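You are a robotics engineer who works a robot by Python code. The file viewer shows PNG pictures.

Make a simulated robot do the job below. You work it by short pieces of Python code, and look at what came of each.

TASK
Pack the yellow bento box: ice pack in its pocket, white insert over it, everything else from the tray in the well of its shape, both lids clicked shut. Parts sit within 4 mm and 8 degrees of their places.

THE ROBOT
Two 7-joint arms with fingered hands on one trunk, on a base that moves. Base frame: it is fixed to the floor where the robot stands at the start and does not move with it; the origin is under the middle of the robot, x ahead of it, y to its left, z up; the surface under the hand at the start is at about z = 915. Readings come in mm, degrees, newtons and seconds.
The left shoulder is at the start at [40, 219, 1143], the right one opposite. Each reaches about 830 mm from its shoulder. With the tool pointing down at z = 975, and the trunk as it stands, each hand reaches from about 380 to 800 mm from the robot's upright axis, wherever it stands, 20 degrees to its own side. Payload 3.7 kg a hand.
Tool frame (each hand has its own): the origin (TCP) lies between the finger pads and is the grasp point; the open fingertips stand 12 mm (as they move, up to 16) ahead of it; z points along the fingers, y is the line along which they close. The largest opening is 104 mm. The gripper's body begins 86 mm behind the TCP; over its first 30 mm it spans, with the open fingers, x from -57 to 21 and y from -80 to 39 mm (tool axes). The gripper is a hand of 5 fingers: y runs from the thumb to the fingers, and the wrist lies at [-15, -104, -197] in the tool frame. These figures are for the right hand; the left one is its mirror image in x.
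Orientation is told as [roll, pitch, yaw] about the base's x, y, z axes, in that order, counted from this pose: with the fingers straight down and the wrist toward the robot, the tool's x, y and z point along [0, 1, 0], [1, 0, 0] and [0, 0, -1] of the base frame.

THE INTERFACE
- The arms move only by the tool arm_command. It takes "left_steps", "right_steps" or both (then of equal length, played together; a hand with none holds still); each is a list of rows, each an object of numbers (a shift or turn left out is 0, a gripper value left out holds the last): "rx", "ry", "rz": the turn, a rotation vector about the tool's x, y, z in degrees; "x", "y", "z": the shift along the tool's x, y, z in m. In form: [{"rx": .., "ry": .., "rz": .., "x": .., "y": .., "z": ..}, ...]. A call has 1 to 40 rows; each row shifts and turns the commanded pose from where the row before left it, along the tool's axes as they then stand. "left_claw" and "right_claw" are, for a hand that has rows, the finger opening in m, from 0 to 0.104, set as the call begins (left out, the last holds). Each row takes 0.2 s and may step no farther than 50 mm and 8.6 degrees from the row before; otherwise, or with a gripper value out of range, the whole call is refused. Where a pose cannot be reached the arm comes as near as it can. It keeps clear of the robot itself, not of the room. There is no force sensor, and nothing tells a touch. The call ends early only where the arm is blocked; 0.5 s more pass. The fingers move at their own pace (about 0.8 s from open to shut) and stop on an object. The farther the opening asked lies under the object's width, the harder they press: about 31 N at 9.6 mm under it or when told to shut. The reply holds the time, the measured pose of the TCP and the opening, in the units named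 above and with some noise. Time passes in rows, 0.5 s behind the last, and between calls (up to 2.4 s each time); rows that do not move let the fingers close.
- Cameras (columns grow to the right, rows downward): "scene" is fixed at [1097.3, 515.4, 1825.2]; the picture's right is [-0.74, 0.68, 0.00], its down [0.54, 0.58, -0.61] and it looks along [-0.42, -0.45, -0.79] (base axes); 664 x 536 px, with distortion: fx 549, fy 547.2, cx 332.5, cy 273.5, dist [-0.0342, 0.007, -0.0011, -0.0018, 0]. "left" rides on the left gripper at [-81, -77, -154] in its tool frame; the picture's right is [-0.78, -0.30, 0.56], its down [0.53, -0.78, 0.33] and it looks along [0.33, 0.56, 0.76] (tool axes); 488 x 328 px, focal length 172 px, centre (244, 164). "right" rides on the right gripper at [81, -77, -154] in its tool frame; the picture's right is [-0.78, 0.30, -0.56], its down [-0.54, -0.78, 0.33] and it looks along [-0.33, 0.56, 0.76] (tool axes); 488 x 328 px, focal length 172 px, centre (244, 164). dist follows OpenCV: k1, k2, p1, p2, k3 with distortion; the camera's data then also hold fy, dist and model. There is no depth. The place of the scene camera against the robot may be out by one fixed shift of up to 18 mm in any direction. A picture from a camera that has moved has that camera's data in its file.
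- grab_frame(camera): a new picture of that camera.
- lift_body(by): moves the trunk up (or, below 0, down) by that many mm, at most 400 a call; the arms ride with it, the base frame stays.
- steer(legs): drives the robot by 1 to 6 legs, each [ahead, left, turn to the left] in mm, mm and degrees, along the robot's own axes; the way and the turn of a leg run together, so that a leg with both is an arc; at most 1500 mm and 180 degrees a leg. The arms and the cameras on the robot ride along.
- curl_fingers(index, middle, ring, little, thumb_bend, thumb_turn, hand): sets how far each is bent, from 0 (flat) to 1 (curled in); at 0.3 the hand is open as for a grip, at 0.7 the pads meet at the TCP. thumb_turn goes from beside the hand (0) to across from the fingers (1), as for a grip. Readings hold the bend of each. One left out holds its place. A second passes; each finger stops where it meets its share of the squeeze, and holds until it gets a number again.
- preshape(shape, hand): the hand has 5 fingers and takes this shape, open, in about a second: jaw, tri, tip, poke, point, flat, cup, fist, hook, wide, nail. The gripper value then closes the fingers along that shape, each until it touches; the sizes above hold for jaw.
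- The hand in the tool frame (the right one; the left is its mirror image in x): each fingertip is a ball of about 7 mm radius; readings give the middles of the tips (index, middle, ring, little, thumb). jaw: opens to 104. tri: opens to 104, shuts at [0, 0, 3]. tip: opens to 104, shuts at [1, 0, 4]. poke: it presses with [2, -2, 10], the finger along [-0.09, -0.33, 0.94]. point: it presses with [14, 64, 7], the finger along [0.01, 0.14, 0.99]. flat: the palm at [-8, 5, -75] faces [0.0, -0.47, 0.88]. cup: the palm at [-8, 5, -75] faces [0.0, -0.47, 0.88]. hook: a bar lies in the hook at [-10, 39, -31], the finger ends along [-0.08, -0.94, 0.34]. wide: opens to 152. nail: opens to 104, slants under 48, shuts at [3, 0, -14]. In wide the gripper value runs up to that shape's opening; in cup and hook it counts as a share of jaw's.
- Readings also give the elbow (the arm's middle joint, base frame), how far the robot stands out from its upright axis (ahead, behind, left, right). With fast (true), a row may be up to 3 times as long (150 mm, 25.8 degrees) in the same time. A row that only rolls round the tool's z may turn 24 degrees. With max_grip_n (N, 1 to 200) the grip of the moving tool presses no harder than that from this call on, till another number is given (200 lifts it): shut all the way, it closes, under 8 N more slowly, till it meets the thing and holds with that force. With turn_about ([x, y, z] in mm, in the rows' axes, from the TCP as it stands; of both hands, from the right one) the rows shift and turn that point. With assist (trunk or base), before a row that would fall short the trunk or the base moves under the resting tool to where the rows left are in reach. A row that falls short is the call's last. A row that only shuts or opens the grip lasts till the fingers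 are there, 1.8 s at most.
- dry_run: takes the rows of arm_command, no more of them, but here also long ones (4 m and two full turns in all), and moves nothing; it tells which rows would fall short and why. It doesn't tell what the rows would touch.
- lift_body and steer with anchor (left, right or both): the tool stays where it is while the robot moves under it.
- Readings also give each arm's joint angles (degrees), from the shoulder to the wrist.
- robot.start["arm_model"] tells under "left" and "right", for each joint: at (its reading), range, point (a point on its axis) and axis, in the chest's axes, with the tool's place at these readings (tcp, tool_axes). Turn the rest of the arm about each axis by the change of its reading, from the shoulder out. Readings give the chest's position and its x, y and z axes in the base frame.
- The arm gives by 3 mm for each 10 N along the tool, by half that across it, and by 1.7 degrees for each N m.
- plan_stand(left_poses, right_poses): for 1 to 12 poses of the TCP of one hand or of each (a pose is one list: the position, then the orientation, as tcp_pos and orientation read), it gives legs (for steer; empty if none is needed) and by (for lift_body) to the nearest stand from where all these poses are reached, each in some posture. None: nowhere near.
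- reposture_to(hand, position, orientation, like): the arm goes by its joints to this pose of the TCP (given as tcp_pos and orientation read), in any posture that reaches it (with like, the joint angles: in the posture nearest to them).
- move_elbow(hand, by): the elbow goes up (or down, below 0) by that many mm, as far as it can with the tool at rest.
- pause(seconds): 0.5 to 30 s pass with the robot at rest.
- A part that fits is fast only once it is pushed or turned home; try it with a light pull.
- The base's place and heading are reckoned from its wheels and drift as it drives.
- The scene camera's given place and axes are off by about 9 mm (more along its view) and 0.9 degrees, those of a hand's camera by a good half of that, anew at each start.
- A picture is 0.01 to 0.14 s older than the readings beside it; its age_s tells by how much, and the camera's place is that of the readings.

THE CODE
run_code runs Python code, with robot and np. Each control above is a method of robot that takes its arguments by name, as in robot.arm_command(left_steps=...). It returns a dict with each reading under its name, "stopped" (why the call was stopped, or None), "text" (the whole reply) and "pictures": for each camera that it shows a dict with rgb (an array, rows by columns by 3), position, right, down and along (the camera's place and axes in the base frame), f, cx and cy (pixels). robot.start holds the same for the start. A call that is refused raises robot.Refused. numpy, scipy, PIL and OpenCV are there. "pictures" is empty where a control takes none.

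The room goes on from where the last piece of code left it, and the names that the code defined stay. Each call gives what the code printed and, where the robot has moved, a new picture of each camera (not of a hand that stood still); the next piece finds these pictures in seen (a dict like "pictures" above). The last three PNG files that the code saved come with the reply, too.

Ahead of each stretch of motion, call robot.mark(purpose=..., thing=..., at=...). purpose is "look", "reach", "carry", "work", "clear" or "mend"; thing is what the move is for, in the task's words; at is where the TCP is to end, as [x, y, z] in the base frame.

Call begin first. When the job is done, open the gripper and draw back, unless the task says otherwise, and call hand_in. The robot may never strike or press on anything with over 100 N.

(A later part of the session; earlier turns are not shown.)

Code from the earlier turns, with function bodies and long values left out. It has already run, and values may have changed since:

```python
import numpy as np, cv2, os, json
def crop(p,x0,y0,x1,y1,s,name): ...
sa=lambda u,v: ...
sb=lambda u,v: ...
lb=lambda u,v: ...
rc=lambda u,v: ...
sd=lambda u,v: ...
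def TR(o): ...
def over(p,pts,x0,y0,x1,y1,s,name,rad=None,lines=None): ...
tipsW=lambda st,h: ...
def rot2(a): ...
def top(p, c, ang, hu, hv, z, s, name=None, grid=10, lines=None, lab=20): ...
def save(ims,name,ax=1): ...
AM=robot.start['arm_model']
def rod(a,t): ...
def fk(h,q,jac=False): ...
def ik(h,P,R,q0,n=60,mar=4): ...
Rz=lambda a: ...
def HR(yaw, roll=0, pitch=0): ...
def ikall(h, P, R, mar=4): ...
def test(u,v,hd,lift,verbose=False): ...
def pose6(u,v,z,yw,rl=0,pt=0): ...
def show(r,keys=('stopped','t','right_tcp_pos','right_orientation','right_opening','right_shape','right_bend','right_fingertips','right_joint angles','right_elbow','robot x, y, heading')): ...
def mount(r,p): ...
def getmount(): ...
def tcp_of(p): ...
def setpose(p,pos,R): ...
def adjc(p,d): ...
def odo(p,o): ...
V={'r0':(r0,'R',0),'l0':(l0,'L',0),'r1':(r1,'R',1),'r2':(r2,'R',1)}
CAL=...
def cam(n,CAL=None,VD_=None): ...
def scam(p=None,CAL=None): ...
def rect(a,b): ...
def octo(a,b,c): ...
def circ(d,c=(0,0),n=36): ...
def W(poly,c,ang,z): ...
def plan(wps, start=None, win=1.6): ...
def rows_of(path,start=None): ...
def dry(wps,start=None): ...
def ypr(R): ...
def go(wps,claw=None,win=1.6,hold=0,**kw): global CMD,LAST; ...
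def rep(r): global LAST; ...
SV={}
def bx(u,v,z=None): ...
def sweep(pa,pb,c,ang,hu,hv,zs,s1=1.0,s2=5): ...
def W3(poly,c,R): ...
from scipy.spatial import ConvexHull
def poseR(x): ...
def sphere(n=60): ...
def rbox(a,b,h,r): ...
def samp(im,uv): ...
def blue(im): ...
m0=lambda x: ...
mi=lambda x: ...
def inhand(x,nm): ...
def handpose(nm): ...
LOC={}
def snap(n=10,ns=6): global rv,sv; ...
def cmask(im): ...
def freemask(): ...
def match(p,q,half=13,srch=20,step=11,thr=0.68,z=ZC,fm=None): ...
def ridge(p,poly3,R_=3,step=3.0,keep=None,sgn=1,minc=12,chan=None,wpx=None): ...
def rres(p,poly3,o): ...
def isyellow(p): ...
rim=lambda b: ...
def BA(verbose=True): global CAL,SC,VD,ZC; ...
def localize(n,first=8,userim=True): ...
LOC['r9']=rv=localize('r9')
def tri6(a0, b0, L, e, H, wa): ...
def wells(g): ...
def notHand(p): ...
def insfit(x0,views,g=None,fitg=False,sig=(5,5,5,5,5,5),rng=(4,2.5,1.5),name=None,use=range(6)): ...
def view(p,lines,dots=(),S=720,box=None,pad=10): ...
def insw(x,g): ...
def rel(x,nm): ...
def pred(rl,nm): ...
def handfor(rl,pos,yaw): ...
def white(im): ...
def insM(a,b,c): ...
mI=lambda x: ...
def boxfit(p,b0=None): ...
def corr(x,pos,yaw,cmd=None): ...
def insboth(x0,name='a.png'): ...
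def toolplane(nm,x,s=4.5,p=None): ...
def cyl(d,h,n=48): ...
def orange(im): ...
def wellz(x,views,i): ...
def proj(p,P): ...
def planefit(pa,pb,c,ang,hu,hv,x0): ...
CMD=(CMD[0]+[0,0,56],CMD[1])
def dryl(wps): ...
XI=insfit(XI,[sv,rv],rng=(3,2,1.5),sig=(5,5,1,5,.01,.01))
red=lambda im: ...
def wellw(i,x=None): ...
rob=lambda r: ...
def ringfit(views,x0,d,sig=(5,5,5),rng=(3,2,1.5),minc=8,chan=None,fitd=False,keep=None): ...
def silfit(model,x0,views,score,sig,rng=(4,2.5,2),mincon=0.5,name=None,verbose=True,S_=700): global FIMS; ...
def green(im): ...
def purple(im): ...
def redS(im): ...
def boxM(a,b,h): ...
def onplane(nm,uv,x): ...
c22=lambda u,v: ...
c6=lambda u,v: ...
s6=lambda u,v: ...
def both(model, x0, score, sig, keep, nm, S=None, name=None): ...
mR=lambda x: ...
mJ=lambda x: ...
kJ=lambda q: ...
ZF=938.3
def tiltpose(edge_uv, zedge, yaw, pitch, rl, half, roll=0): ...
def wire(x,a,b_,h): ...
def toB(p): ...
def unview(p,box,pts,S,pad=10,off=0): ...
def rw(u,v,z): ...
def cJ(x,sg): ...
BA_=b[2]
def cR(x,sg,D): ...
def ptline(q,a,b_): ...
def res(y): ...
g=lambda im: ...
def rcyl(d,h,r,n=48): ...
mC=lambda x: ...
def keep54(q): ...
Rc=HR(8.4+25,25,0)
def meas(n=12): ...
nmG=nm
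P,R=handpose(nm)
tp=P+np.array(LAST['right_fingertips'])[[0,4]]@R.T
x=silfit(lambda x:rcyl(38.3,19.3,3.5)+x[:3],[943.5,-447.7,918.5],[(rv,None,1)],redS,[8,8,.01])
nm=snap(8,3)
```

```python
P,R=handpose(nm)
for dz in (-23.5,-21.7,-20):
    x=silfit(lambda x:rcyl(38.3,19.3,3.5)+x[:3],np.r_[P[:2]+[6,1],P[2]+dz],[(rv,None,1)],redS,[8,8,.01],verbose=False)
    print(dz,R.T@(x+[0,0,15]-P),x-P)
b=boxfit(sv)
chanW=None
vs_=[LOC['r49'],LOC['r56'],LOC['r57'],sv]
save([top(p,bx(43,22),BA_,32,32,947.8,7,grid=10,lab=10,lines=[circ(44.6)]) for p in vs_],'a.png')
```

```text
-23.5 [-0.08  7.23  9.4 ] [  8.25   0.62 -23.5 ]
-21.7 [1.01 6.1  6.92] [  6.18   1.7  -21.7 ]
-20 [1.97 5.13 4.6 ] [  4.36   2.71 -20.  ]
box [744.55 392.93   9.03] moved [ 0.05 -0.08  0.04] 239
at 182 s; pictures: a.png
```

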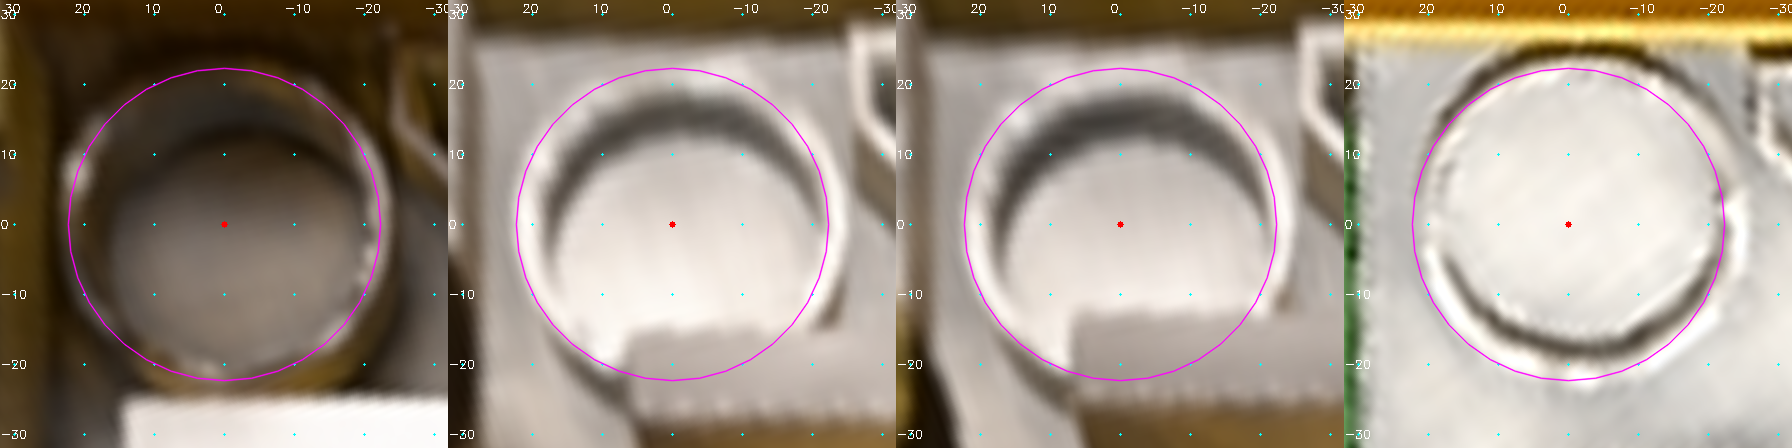

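```python
CAL['box']=b; BOX=b[:2].copy(); BA_=b[2]
x,ims=ringfit([LOC['r56'],LOC['r57'],LOC['r50'],sv],bx(43.3,20.3,946.5),44.6); print(toB(x[:3])); wch=x[:3].copy(); save(ims,'a.png')
rC=R.T@np.array([4.0,2.4,-20.0])   # bottom centre of the cheese in the tool frame
Rp=HR(BA_+48,25,0); Pp=np.r_[wch[:2],943.5]-Rp@rC; print(Pp)
wps=[(CMD[0]+[-20,60,40],HR(35,25,0),24),([850,0,1020],HR(46,25,0),38),(Pp+[6,-50,62],Rp,38),(Pp+[-2,0,26],Rp,16)]
dry(wps+[(Pp,Rp,10)])
```

```text
ring [783.51 420.2  947.49  44.6 ] [44, 45, 34, 43] 0.69
[42.76 20.81]
[780.76 416.44 963.5 ]
31 rows; every row is in reach
right fingertips at the last pose, as now bent (base frame): [[797.0, 438.0, 958.0], [766.0, 424.0, 1018.0], [774.0, 415.0, 1031.0], [782.0, 410.0, 1041.0], [771.0, 399.0, 959.0]]
at 182 s; pictures: scene, a.png
```

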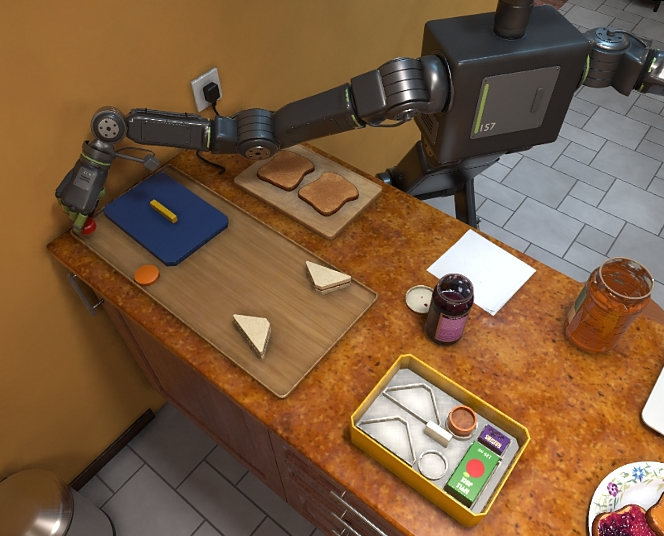

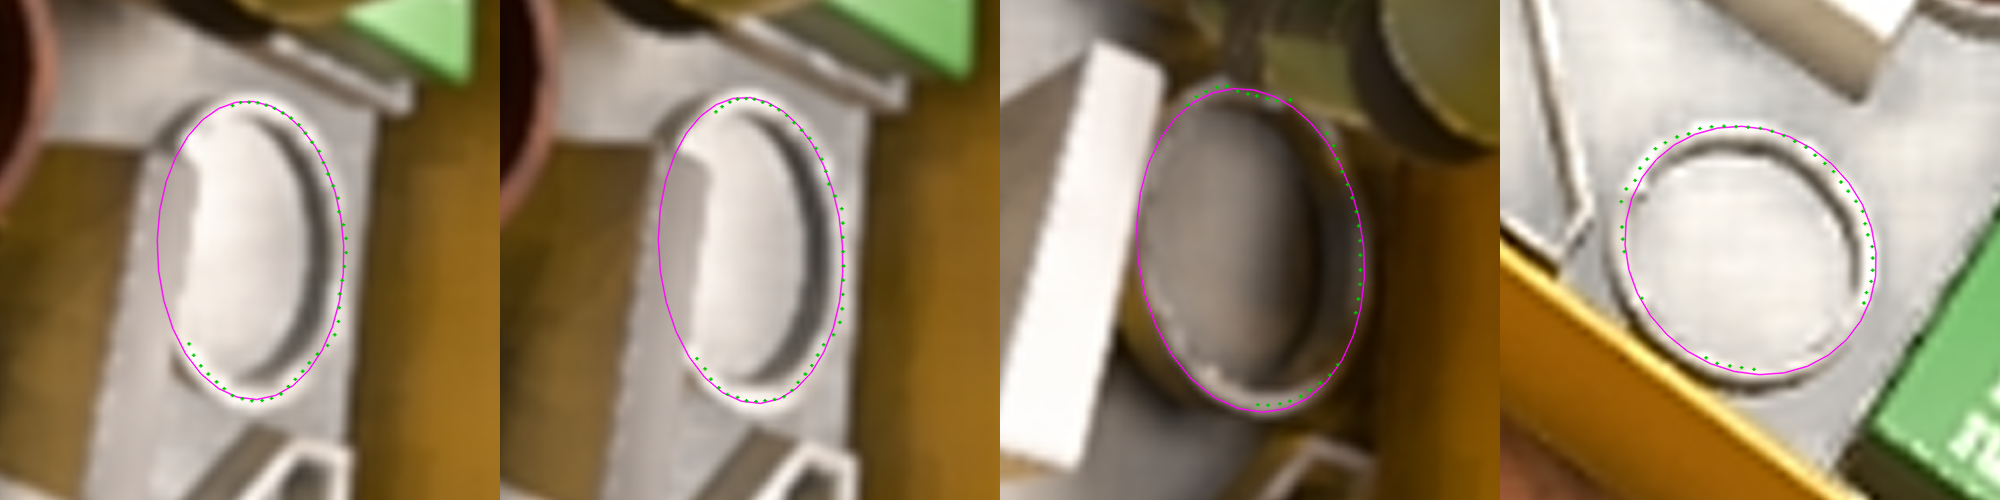

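```python
go(wps)
nm=snap(); P,R=handpose(nm); xp=P+R@rC; print(xp,toB(xp))
mC=lambda x:rcyl(38,19.3,3.7)@poseR(np.r_[x[:3],0,x[3:5]]).T+x[:3]
def redB(im): r=im[...,0]+4; return np.clip((0.50-im[...,1]/r)/0.2,0,1)
x=silfit(mC,np.r_[xp,0,0],[(rv,None,1),(sv,None,1)],redB,[5,5,5,3,3],name='a.png'); print(toB(x[:3]))
```

```text
t 188.7 tcp [779.2 418.1 987.6] err [ 0.44  1.66 -1.9 ] ypr [57.  24.8  0.1] rot err [ 0.19  0.11 -0.03] open 33.5
  q [60.6, 28.0, -34.8, 69.3, 14.4, -84.6, 10.6] elbow [606.7, 95.4, 1071.8] 
  bend [0.54, 1.0, 1.0, 1.0, 0.6, 1.0] tips [[-0.2, 27.2, 3.6], [-8.5, -2.4, -59.1], [-24.4, -3.9, -66.3], [-37.3, -4.7, -69.7], [0.0, -21.1, 3.0]]
r64 tex 19 0.32 rim 147 0.12 d [-0.31 -0.4   0.14  0.02 -0.28 -0.06]
r64 tcp in map [779.91 417.63 987.18] err [ 1.15  1.19 -2.32] rot [ 0.06  0.32 -0.03]
[782.55 421.41 967.17] [42.   22.16]
fit [778.95 423.28 969.79   2.51   6.32] n [77, 24] med 0.43
[38.73 24.57]
at 189 s; pictures: scene, right, a.png
```

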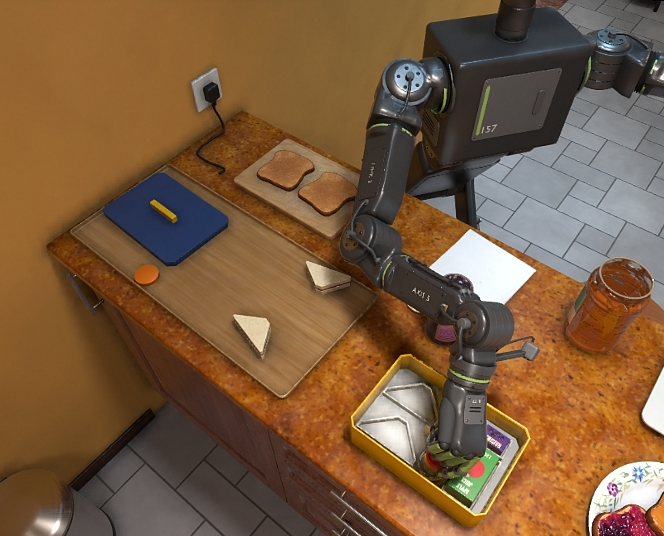

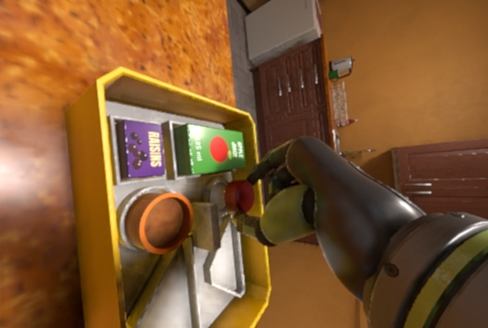

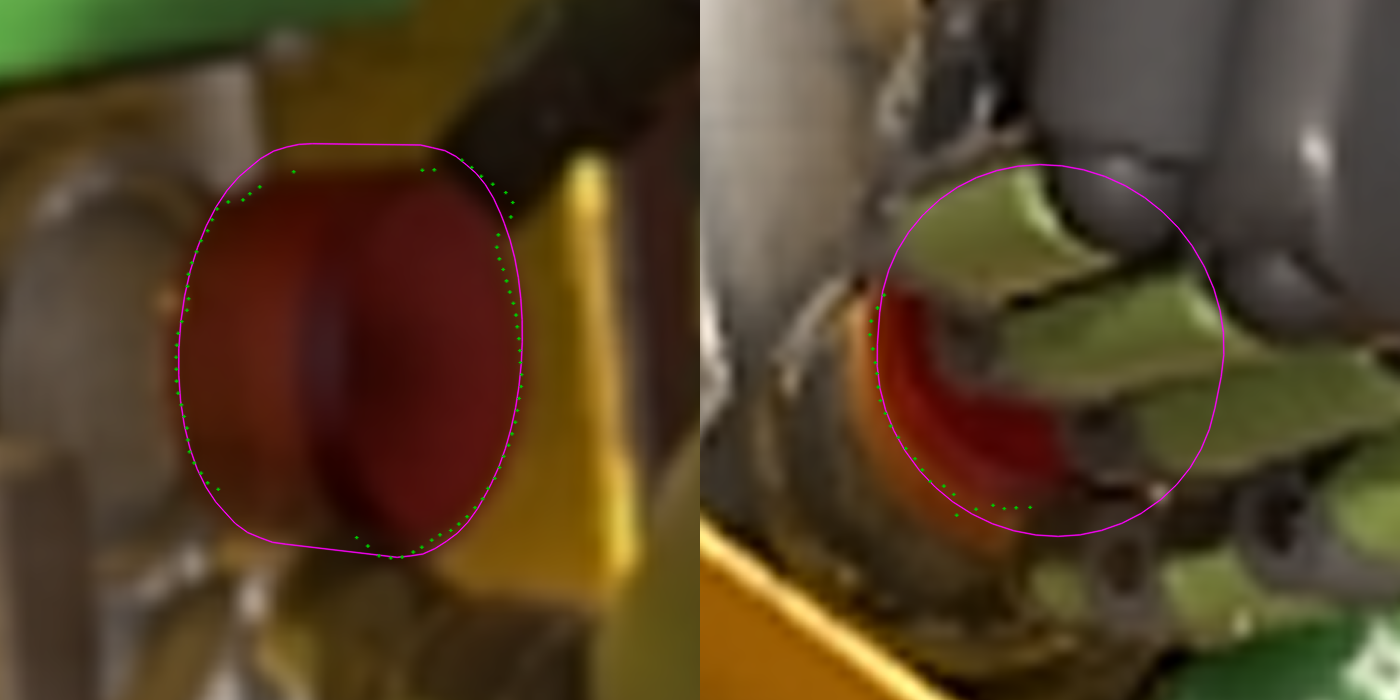

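```python
def hull(p,M): hv=ConvexHull(proj(p,M)).vertices; return M[np.r_[hv,hv[0]]]
M=rcyl(37.3,19.3,4)+xp; wl=W(circ(44.6),wch[:2],0,947.5)
g=lambda im:(255*(im/255.)**0.65).astype(np.uint8)
save([g(view(p,[hull(p,M),wl],S=750,pad=8)) for p in (rv,sv)],'a.png')
```

```text
at 189 s; pictures: a.png
```

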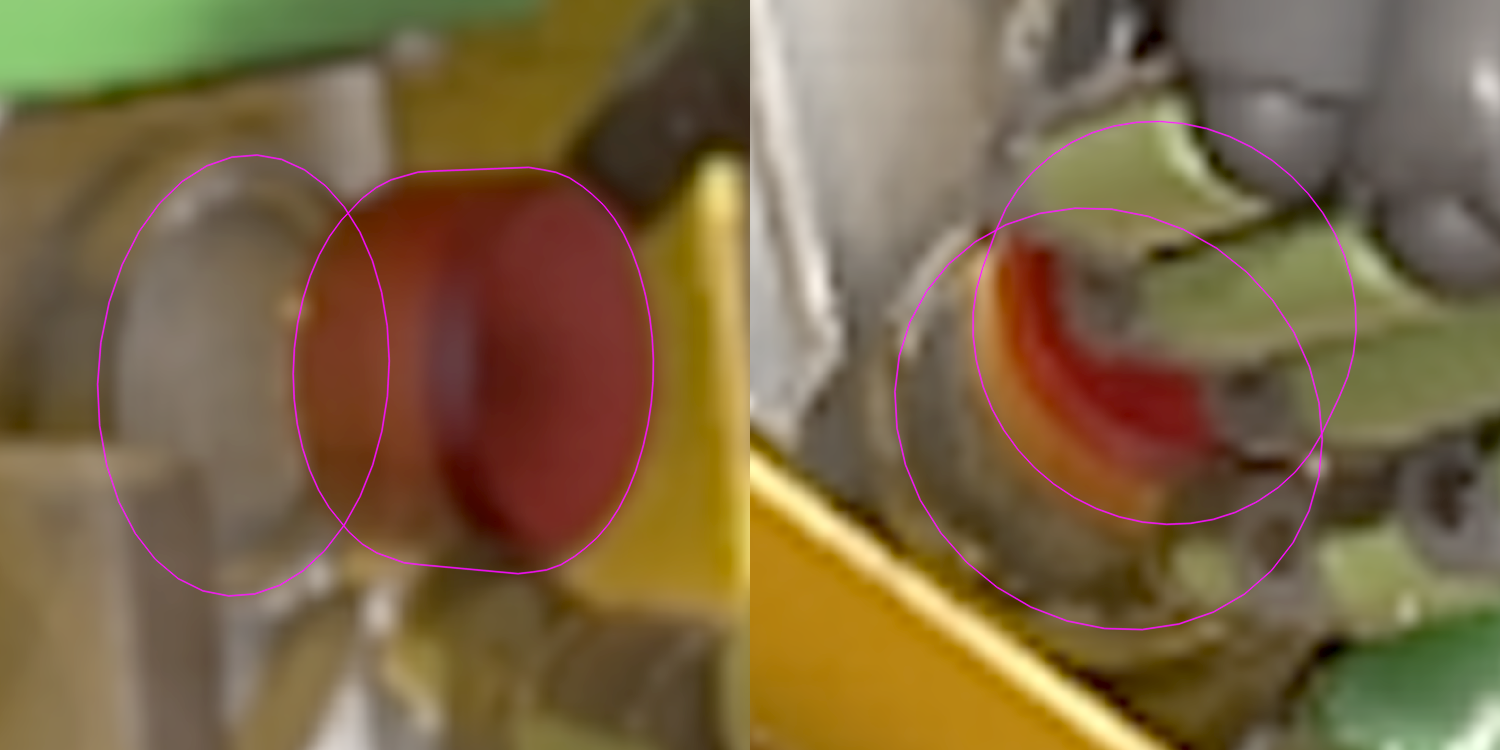

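```python
rC=R.T@(xp+[1.8,0,-1.2]-P); xp=P+R@rC
wch=bx(42.9,20.1,947.3)
d=np.r_[wch[:2],943.5]-xp; print(d)
go([(CMD[0]+[d[0],d[1],-7],Rp,7),(CMD[0]+d,Rp,6)])
nm=snap(); P,R=handpose(nm); xp=P+R@rC; print(xp,toB(xp))
M=rcyl(36,19.3,4)+xp; wl=W(circ(44.6),wch[:2],0,947.5)
save([g(view(p,[hull(p,M),wl],S=750,pad=18)) for p in (rv,sv)],'a.png')
```

```text
[ -0.59  -1.89 -22.47]
t 190.2 tcp [779.2 415.2 966.2] err [ 1.03  0.66 -0.83] ypr [57.  24.8  0.1] rot err [ 0.19  0.11 -0.03] open 34.1
  q [58.0, 28.4, -34.8, 69.8, 13.8, -82.7, 11.7] elbow [604.3, 86.2, 1061.8] 
  bend [0.54, 1.0, 1.0, 1.0, 0.6, 1.0] tips [[-0.2, 27.2, 3.6], [-8.5, -2.4, -59.1], [-24.4, -3.9, -66.3], [-37.3, -4.7, -69.7], [-0.5, -19.8, 2.9]]
r65 tex 3 0.75 rim 128 0.12 d [-1.72 -0.68  1.39 -0.1  -0.01 -0.14]
r65 tcp in map [779.33 414.48 965.63] err [ 1.16 -0.07 -1.4 ] rot [-0.01  0.15 -0.06]
[783.84 418.23 944.43] [42.77 18.81]
at 190 s; pictures: scene, right, a.png
```

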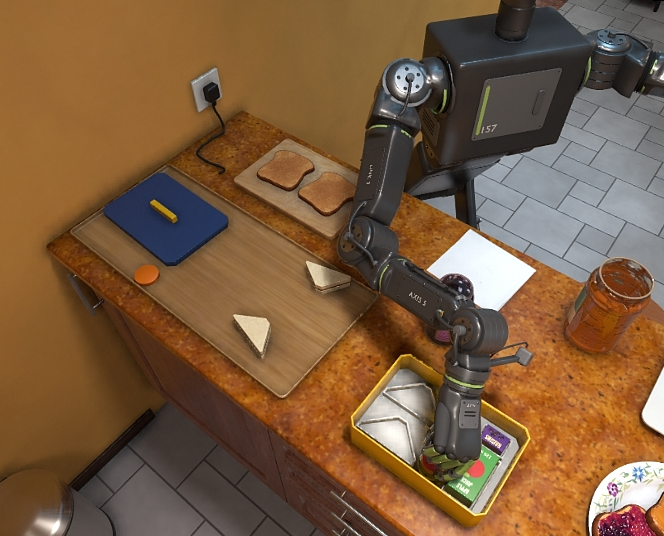

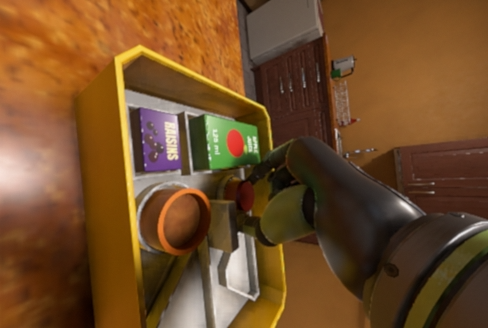

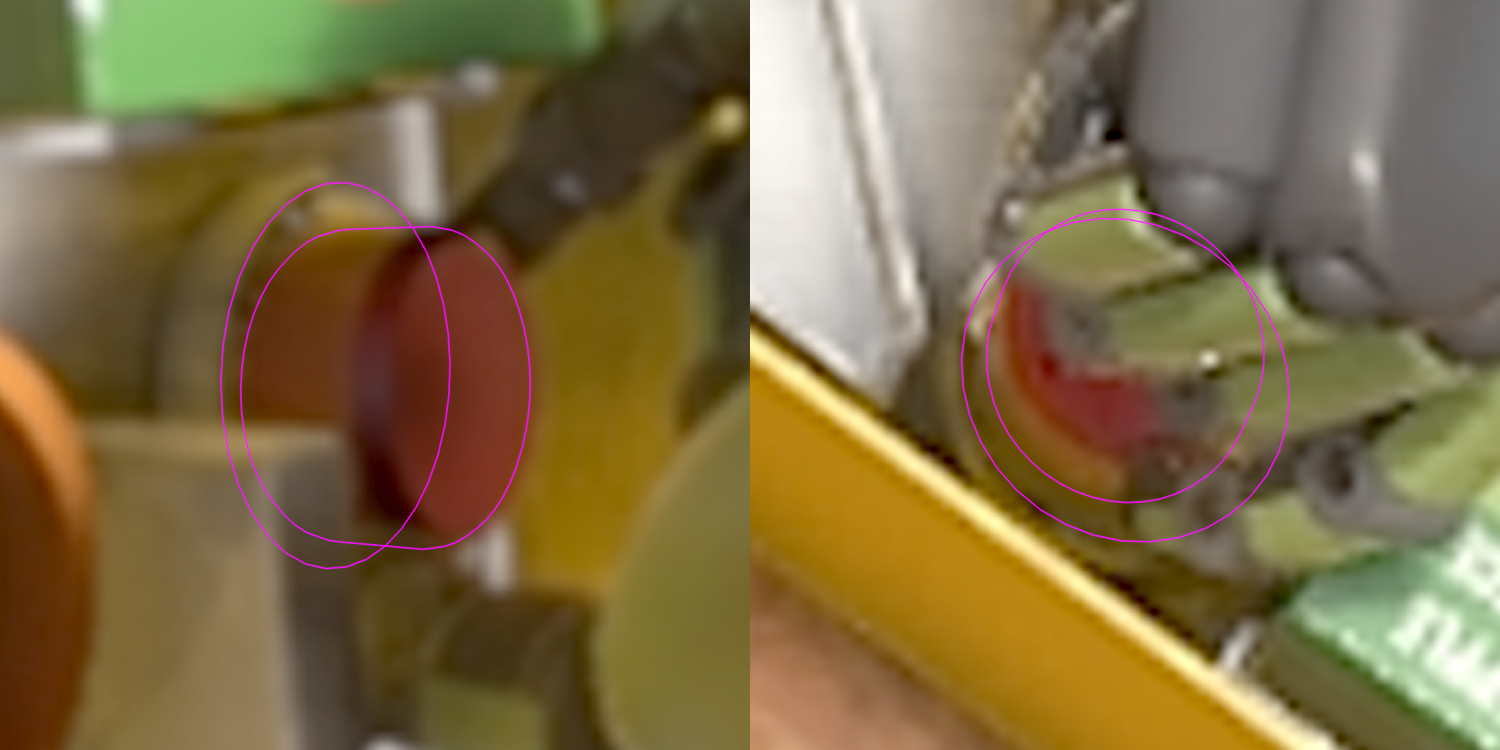

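```python
robot.mark(purpose='clear',thing='cheese',at=[float(v) for v in CMD[0]+[0,0,45]])
r=robot.curl_fingers(index=0.515,thumb_bend=0.57,hand='right'); rep(r)
nm=snap()
M=rcyl(36,19.3,4)+np.r_[wch[:2],ZF]
save([g(view(p,[hull(p,M),wl],S=750,pad=18)) for p in (rv,sv)],'a.png')
```

```text
t 191.5 tcp [779.3 414.7 966.2] err [ 1.13  0.16 -0.83] ypr [57.  24.7  0. ] rot err [ 0.16  0.25 -0.03] open 42.2
  q [58.0, 28.4, -34.7, 69.7, 13.9, -82.7, 11.6] elbow [609.2, 87.4, 1063.4] 
  bend [0.51, 1.0, 1.0, 1.0, 0.57, 1.0] tips [[0.3, 30.9, 3.9], [-8.5, -2.4, -59.1], [-24.4, -3.9, -66.3], [-37.3, -4.7, -69.7], [-2.1, -25.9, 3.7]]
r66 tex 3 0.81 rim 129 0.14 d [-0.13  0.1   0.96 -0.11  0.05 -0.2 ]
r66 tcp in map [779.5  413.99 965.47] err [ 1.33 -0.56 -1.56] rot [-0.12  0.29 -0.04]
at 191 s; pictures: scene, right, a.png
```

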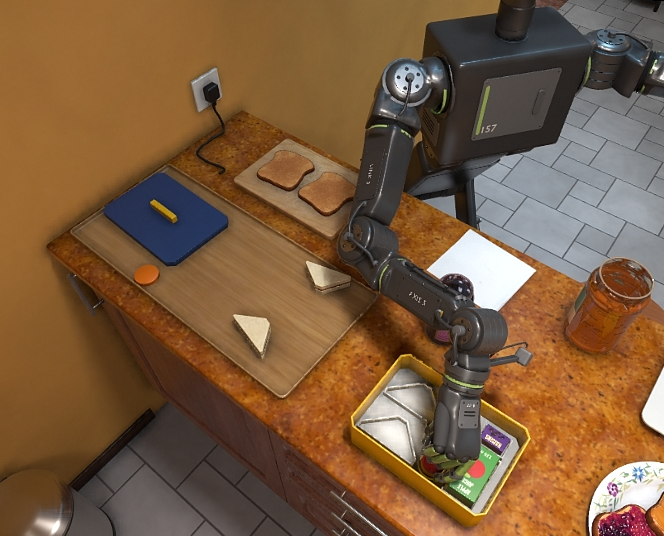

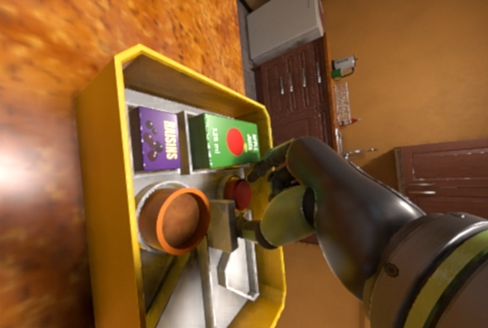

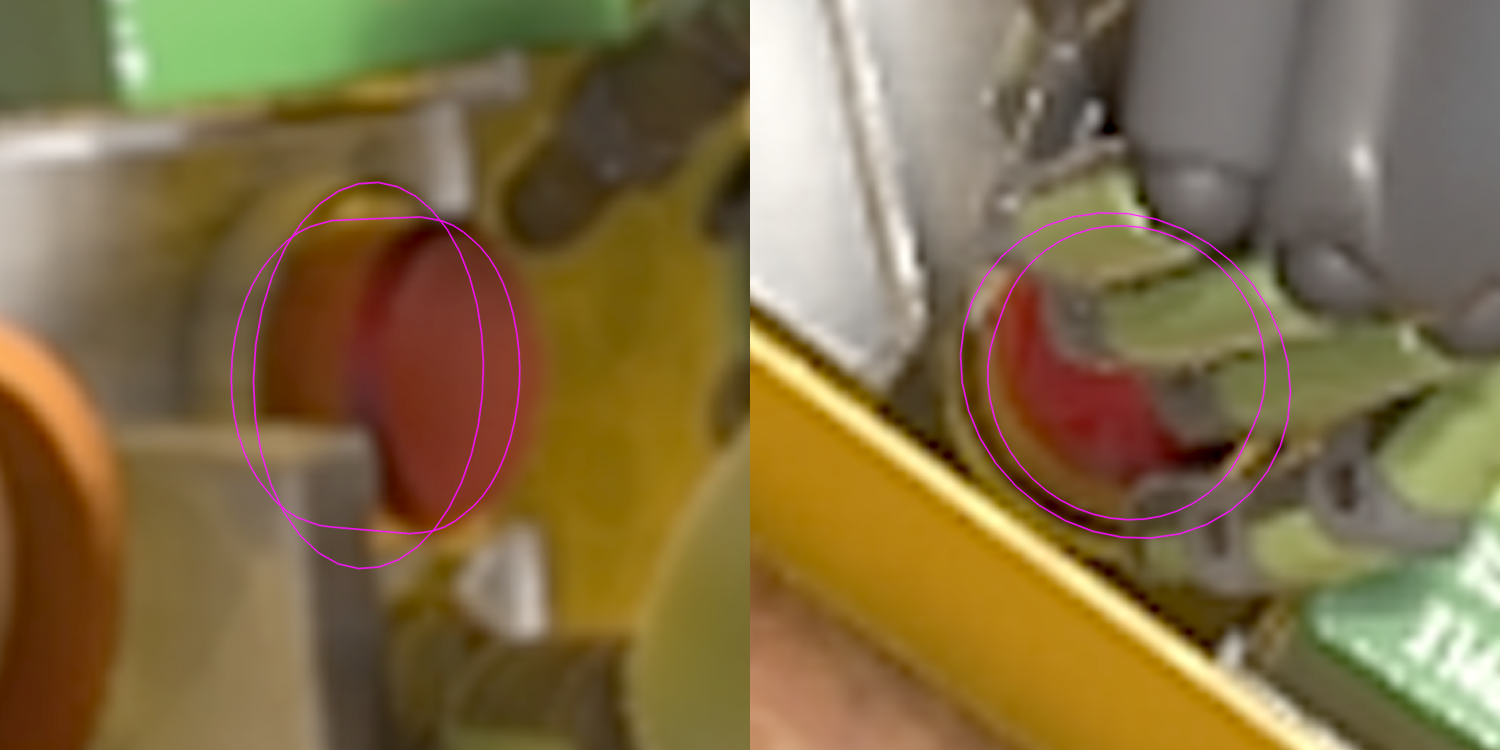

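```python
S_=SV['r63']
ims=[top(S_,[830,25],-7,45,65,945.5,6,grid=10,lab=10),top(S_,[650,18],22,45,65,945.5,6,grid=10,lab=10)]
save(ims,'a.png')
ims=[top(p,bx(0,-57),BA_,85,65,950,4.5,grid=10,lab=20,lines=[toB(wellw(i))-[0,-57] for i in (0,1)]) for p in (S_,LOC['r57'],LOC['r64'])]
save(ims,'b.png')
```

```text
at 191 s; pictures: a.png, b.png
```

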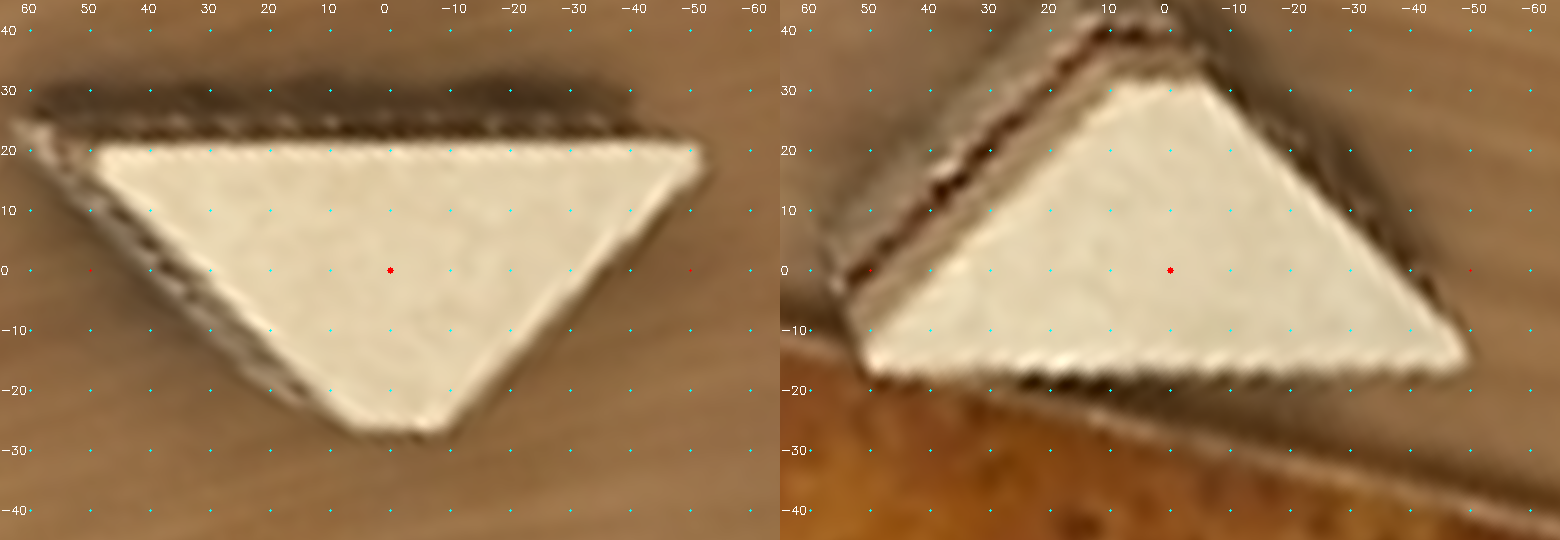

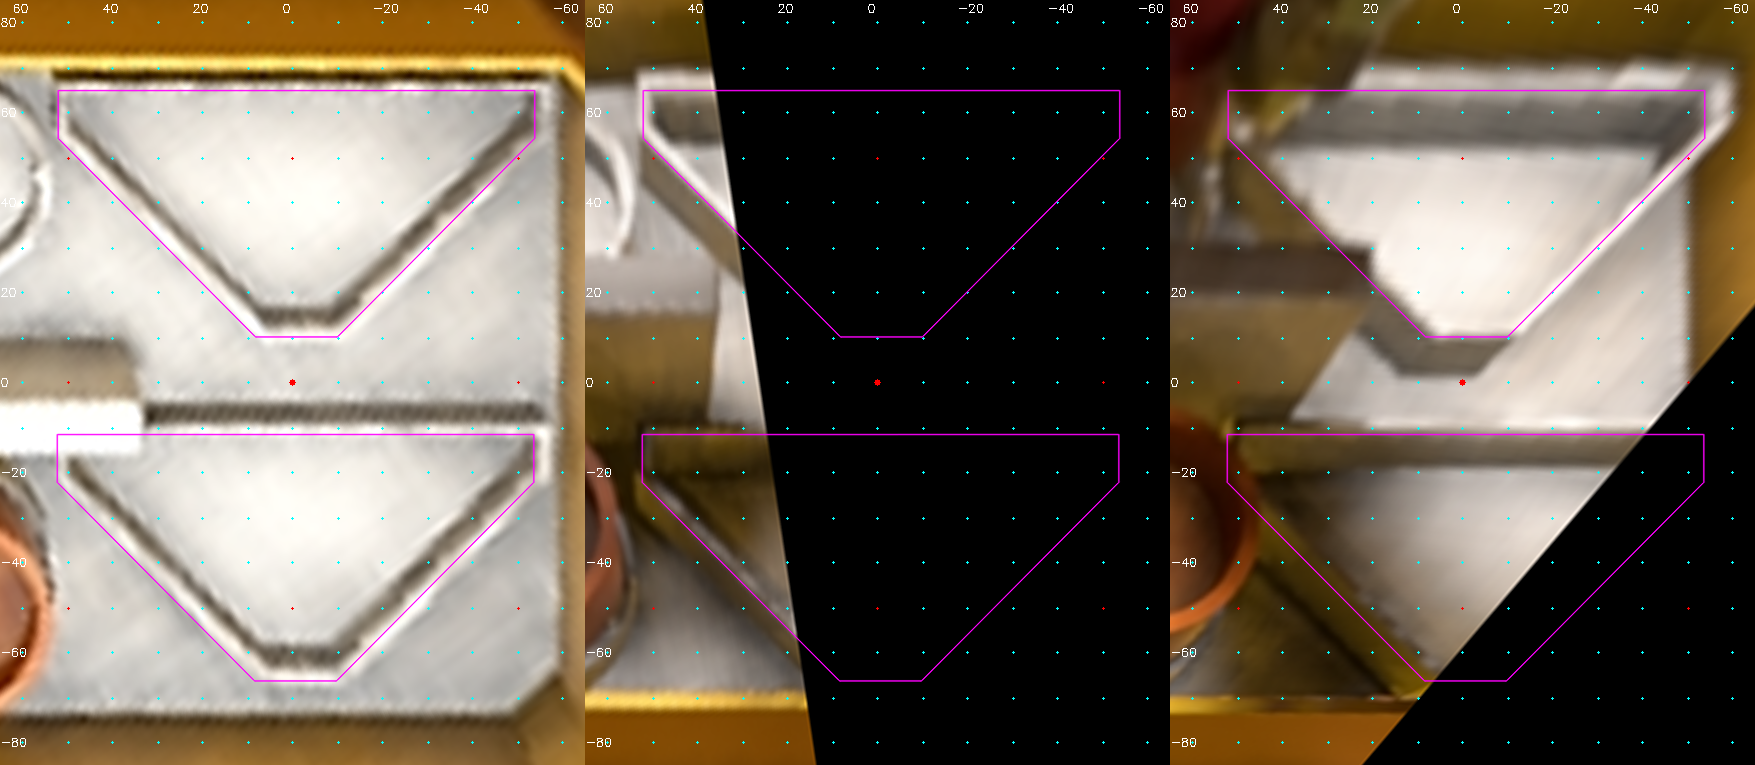

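```python
XI2=insfit(XI,[SV['r63'],LOC['r57'],LOC['r64']],sig=(3,3,.01,2,.01,.01),use=(0,1,2),name='a.png'); print(XI,XI2-XI)
for i in (0,1): print(toB(wellw(i,XI2)).round(1).tolist())
cA=np.r_[np.array([650,18])+rot2(22)@[7,0.7],0]; yA=22.6
cB=np.r_[np.array([830,25])+rot2(-7)@[-2.8,-1.5],0]; yB=-7.0
print(cA,cB)
P0=CMD[0].copy()
Z=lambda p,z:np.r_[p[:2],z]
print('(i)'); dryl([(P0+[0,0,55],Rp),([750,250,1030],HR(100,10)),([700,120,1030],HR(150)),(Z(cA,1000),HR(yA+180)),(Z(cA,943),HR(yA+180)),(Z(cA,1000),HR(yA+180)),([700,120,1030],HR(140)),([740,230,1030],HR(75)),(bx(36,-59,1020),HR(BA_,0,12)),(bx(36,-59,970),HR(BA_,0,12))])
print('(ii)'); dryl([(P0+[0,0,55],Rp),(Z(cA,1030),HR(yA)),(Z(cA,943),HR(yA)),(Z(cA,1030),HR(yA)),([700,200,1030],HR(100)),(bx(-36,-59,1020),HR(BA_+180,0,12)),(bx(-36,-59,970),HR(BA_+180,0,12))])
print(AM['right']['range'])
```

```text
ins [743.01 392.64 937.55 -80.62   0.89  -0.08] n [162, 59, 57] med 0.43
[742.59 394.15 938.83 -80.96   0.89   0.18] [ 0.42 -1.52 -1.28  0.34 -0.   -0.26]
[[65.8, -111.8], [55.2, -111.9], [10.8, -68.3], [10.7, -50.1], [54.6, -6.0], [65.2, -5.9], [65.8, -111.8]]
[[-10.6, -112.1], [-21.2, -112.1], [-65.6, -68.6], [-65.7, -50.4], [-21.9, -6.2], [-11.2, -6.2], [-10.6, -112.1]]
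[656.23  21.27   0.  ] [827.04  23.85   0.  ]
(i)
every row is in reach
(ii)
right hand would fall short: row 2, 3, 4, 5, 6, 7 (row 2: joint 4 at its end (1 is at the shoulder); short by 46.0 mm and 5.0 degrees; no clear posture reaches the last pose from here; it does with the base 100.0 mm ahead and 0.0 to the left; it does with the tool turned by [24.0, -18.0, -4.0] degrees about the base axes; with assist the robot looks for a place from which the rows are in reach)
[[-66.0, 170.0], [-23.0, 147.0], [-147.0, 147.0], [2.0, 144.0], [-164.0, 164.0], [-115.0, 115.0], [-172.0, 172.0]]
at 191 s; pictures: scene, a.png
```

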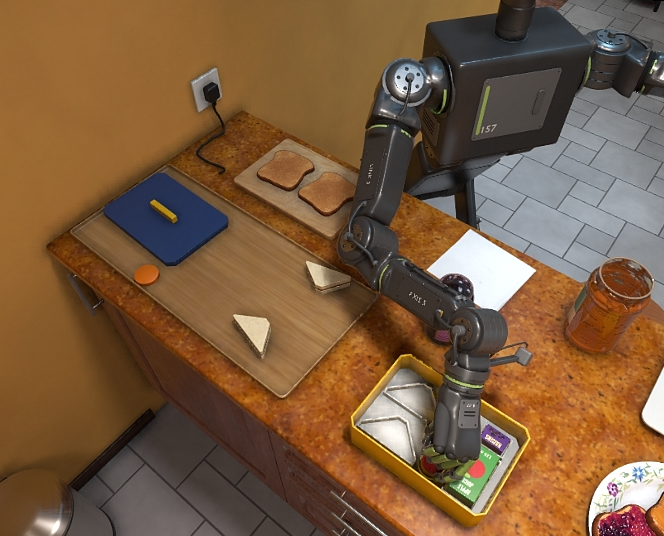

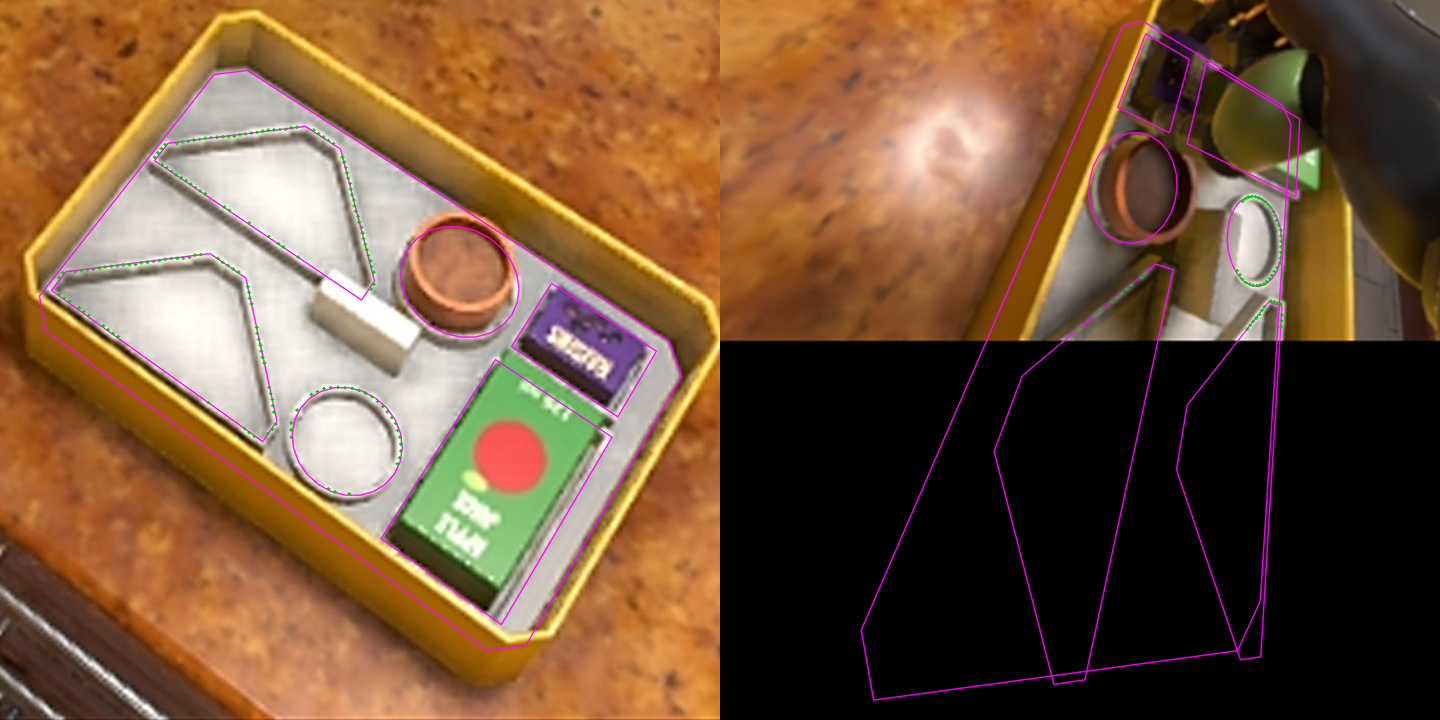

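```python
XIold=XI.copy(); XI=XI2.copy()
RA=HR(yA+180)
wps=[(P0+[-6,6,48],Rp,14),([770,300,1035],HR(85,14),35),([715,130,1035],HR(145,0),35),(Z(cA,1005),HR(yA+175),35),(Z(cA,982),RA,14)]
dry(wps+[(Z(cA,943),RA,20)])
robot.mark(purpose='reach',thing='sandwich',at=[float(v) for v in Z(cA,943)])
go(wps)
nm=snap()
SW=tri6(0,24,100,5,48,16)[:,::-1].copy()   # x: apex -> long side, y: along
def swl(x,h=27): return [np.c_[SW,np.full(7,z)]@poseR(x).T+x[:3] for z in (0,h)]
xA=np.r_[cA[:2],918.5,yA+180,0,0]
save([view(p,swl(xA),S=700) for p in (rv,sv)],'a.png'); crop(sv,340,340,540,536,5,'c.png')
```

```text
27 rows; every row is in reach
right fingertips at the last pose, as now bent (base frame): [[628.0, 9.0, 937.0], [655.0, 30.0, 1000.0], [651.0, 46.0, 1007.0], [647.0, 57.0, 1011.0], [680.0, 33.0, 938.0]]
t 197.4 tcp [656.   22.3 978.8] err [-0.23  1.03 -3.2 ] ypr [-157.2    0.2    0.1] rot err [0.15 0.17 0.2 ] open 42.1
  q [13.1, 93.1, -20.2, 103.9, 120.9, -104.9, -125.7] elbow [651.6, -204.9, 1216.9] 
  bend [0.51, 1.0, 1.0, 1.0, 0.57, 1.0] tips [[5.7, 31.0, 4.2], [-8.5, -2.4, -59.1], [-24.4, -3.9, -66.3], [-37.3, -4.7, -69.7], [-0.2, -25.0, 2.5]]
r67 tex 210 0.14 rim 0  d [-0.88  0.3  -0.59  0.09  0.05 -0.02]
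r67 tcp in map [658.35  21.27 978.96] err [ 2.12 -0.   -3.04] rot [0.1  0.24 0.21]
at 197 s; pictures: scene, right, a.png, c.png
```

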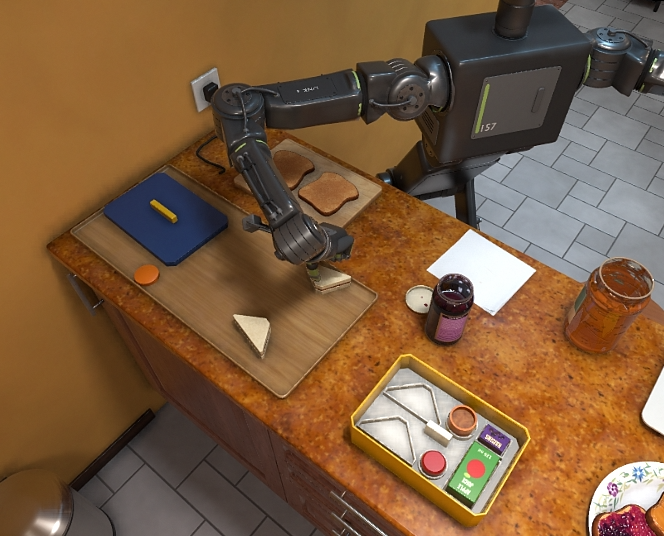

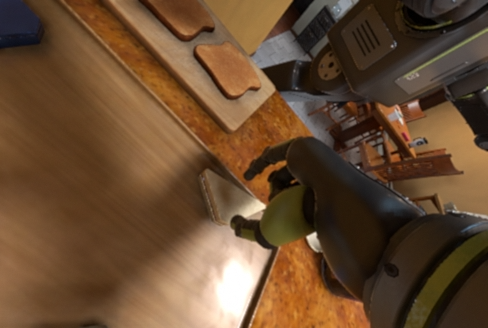

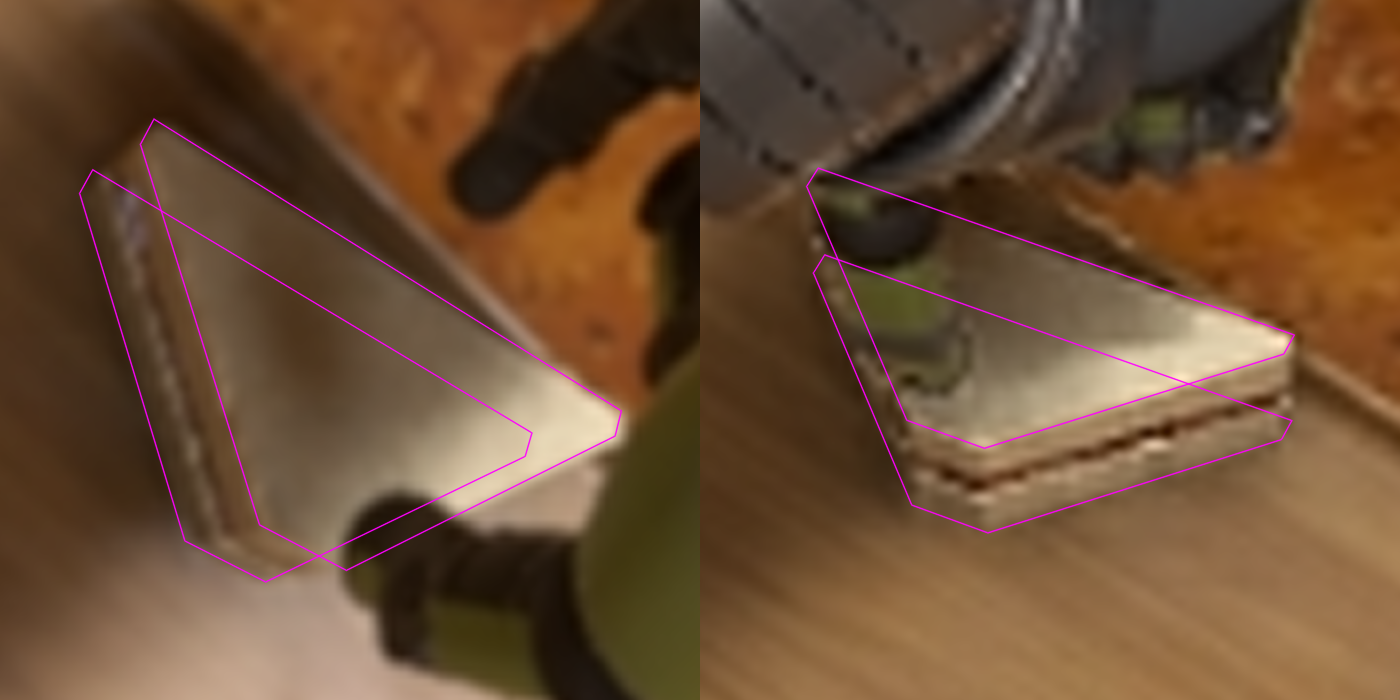

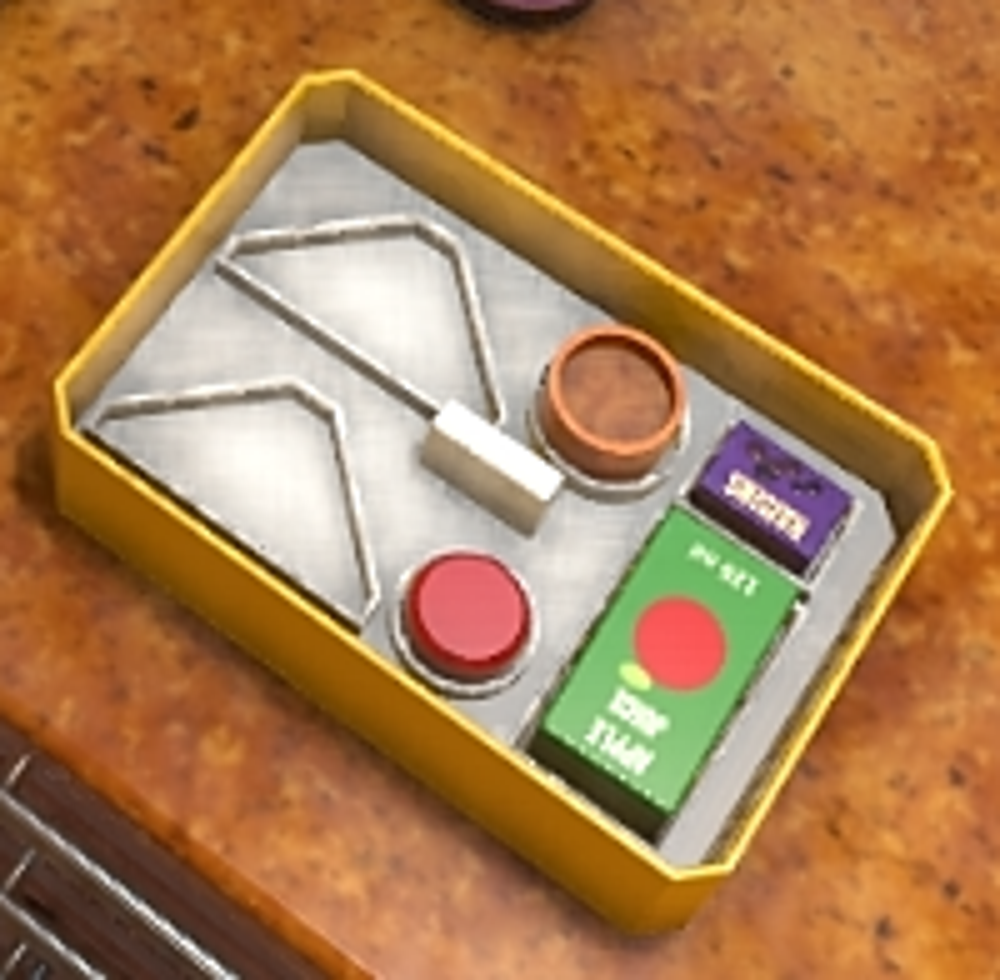

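```python
RA=HR(yA+180-0.2)
go([(Z(cA+[-2,0,0],945.3),RA,12)],claw=62)
go([],claw=0,hold=1,max_grip_n=6)
nm=snap(); P,R=handpose(nm)
save([g(view(p,swl(xA),S=700)) for p in (rv,sv)],'a.png')
```

```text
t 198.7 tcp [656.4  22.  942.7] err [ 2.17  0.73 -2.6 ] ypr [-157.3    0.1    0.2] rot err [0.02 0.22 0.3 ] open 64.9
  q [11.0, 90.4, -22.6, 103.2, 117.1, -101.5, -127.3] elbow [654.8, -197.1, 1199.1] 
  bend [0.46, 0.93, 0.95, 0.96, 0.45, 1.0] tips [[-0.5, 37.7, 3.8], [-8.8, -4.2, -47.2], [-25.0, -6.9, -54.7], [-36.8, -8.2, -61.8], [-0.5, -38.4, 2.7]]
t 200.4 tcp [656.3  22.1 942.9] err [ 2.07  0.83 -2.4 ] ypr [-157.3    0.2    0.1] rot err [0.15 0.17 0.3 ] open 43.5
  q [11.0, 90.4, -22.6, 103.2, 117.1, -101.5, -127.3] elbow [653.8, -198.6, 1199.3] 
  bend [0.55, 0.96, 0.98, 1.0, 0.53, 1.0] tips [[-0.7, 25.6, 3.9], [-8.9, -4.0, -52.0], [-25.2, -7.0, -60.1], [-35.8, -8.3, -67.5], [0.1, -32.2, 4.3]]
r68 tex 185 0.13 rim 0  d [-1.63 -0.06 -2.03  0.02 -0.01 -0.01]
r68 tcp in map [657.22  21.2  942.67] err [ 2.99 -0.07 -2.63] rot [0.15 0.22 0.37]
at 200 s; pictures: scene, right, a.png
```

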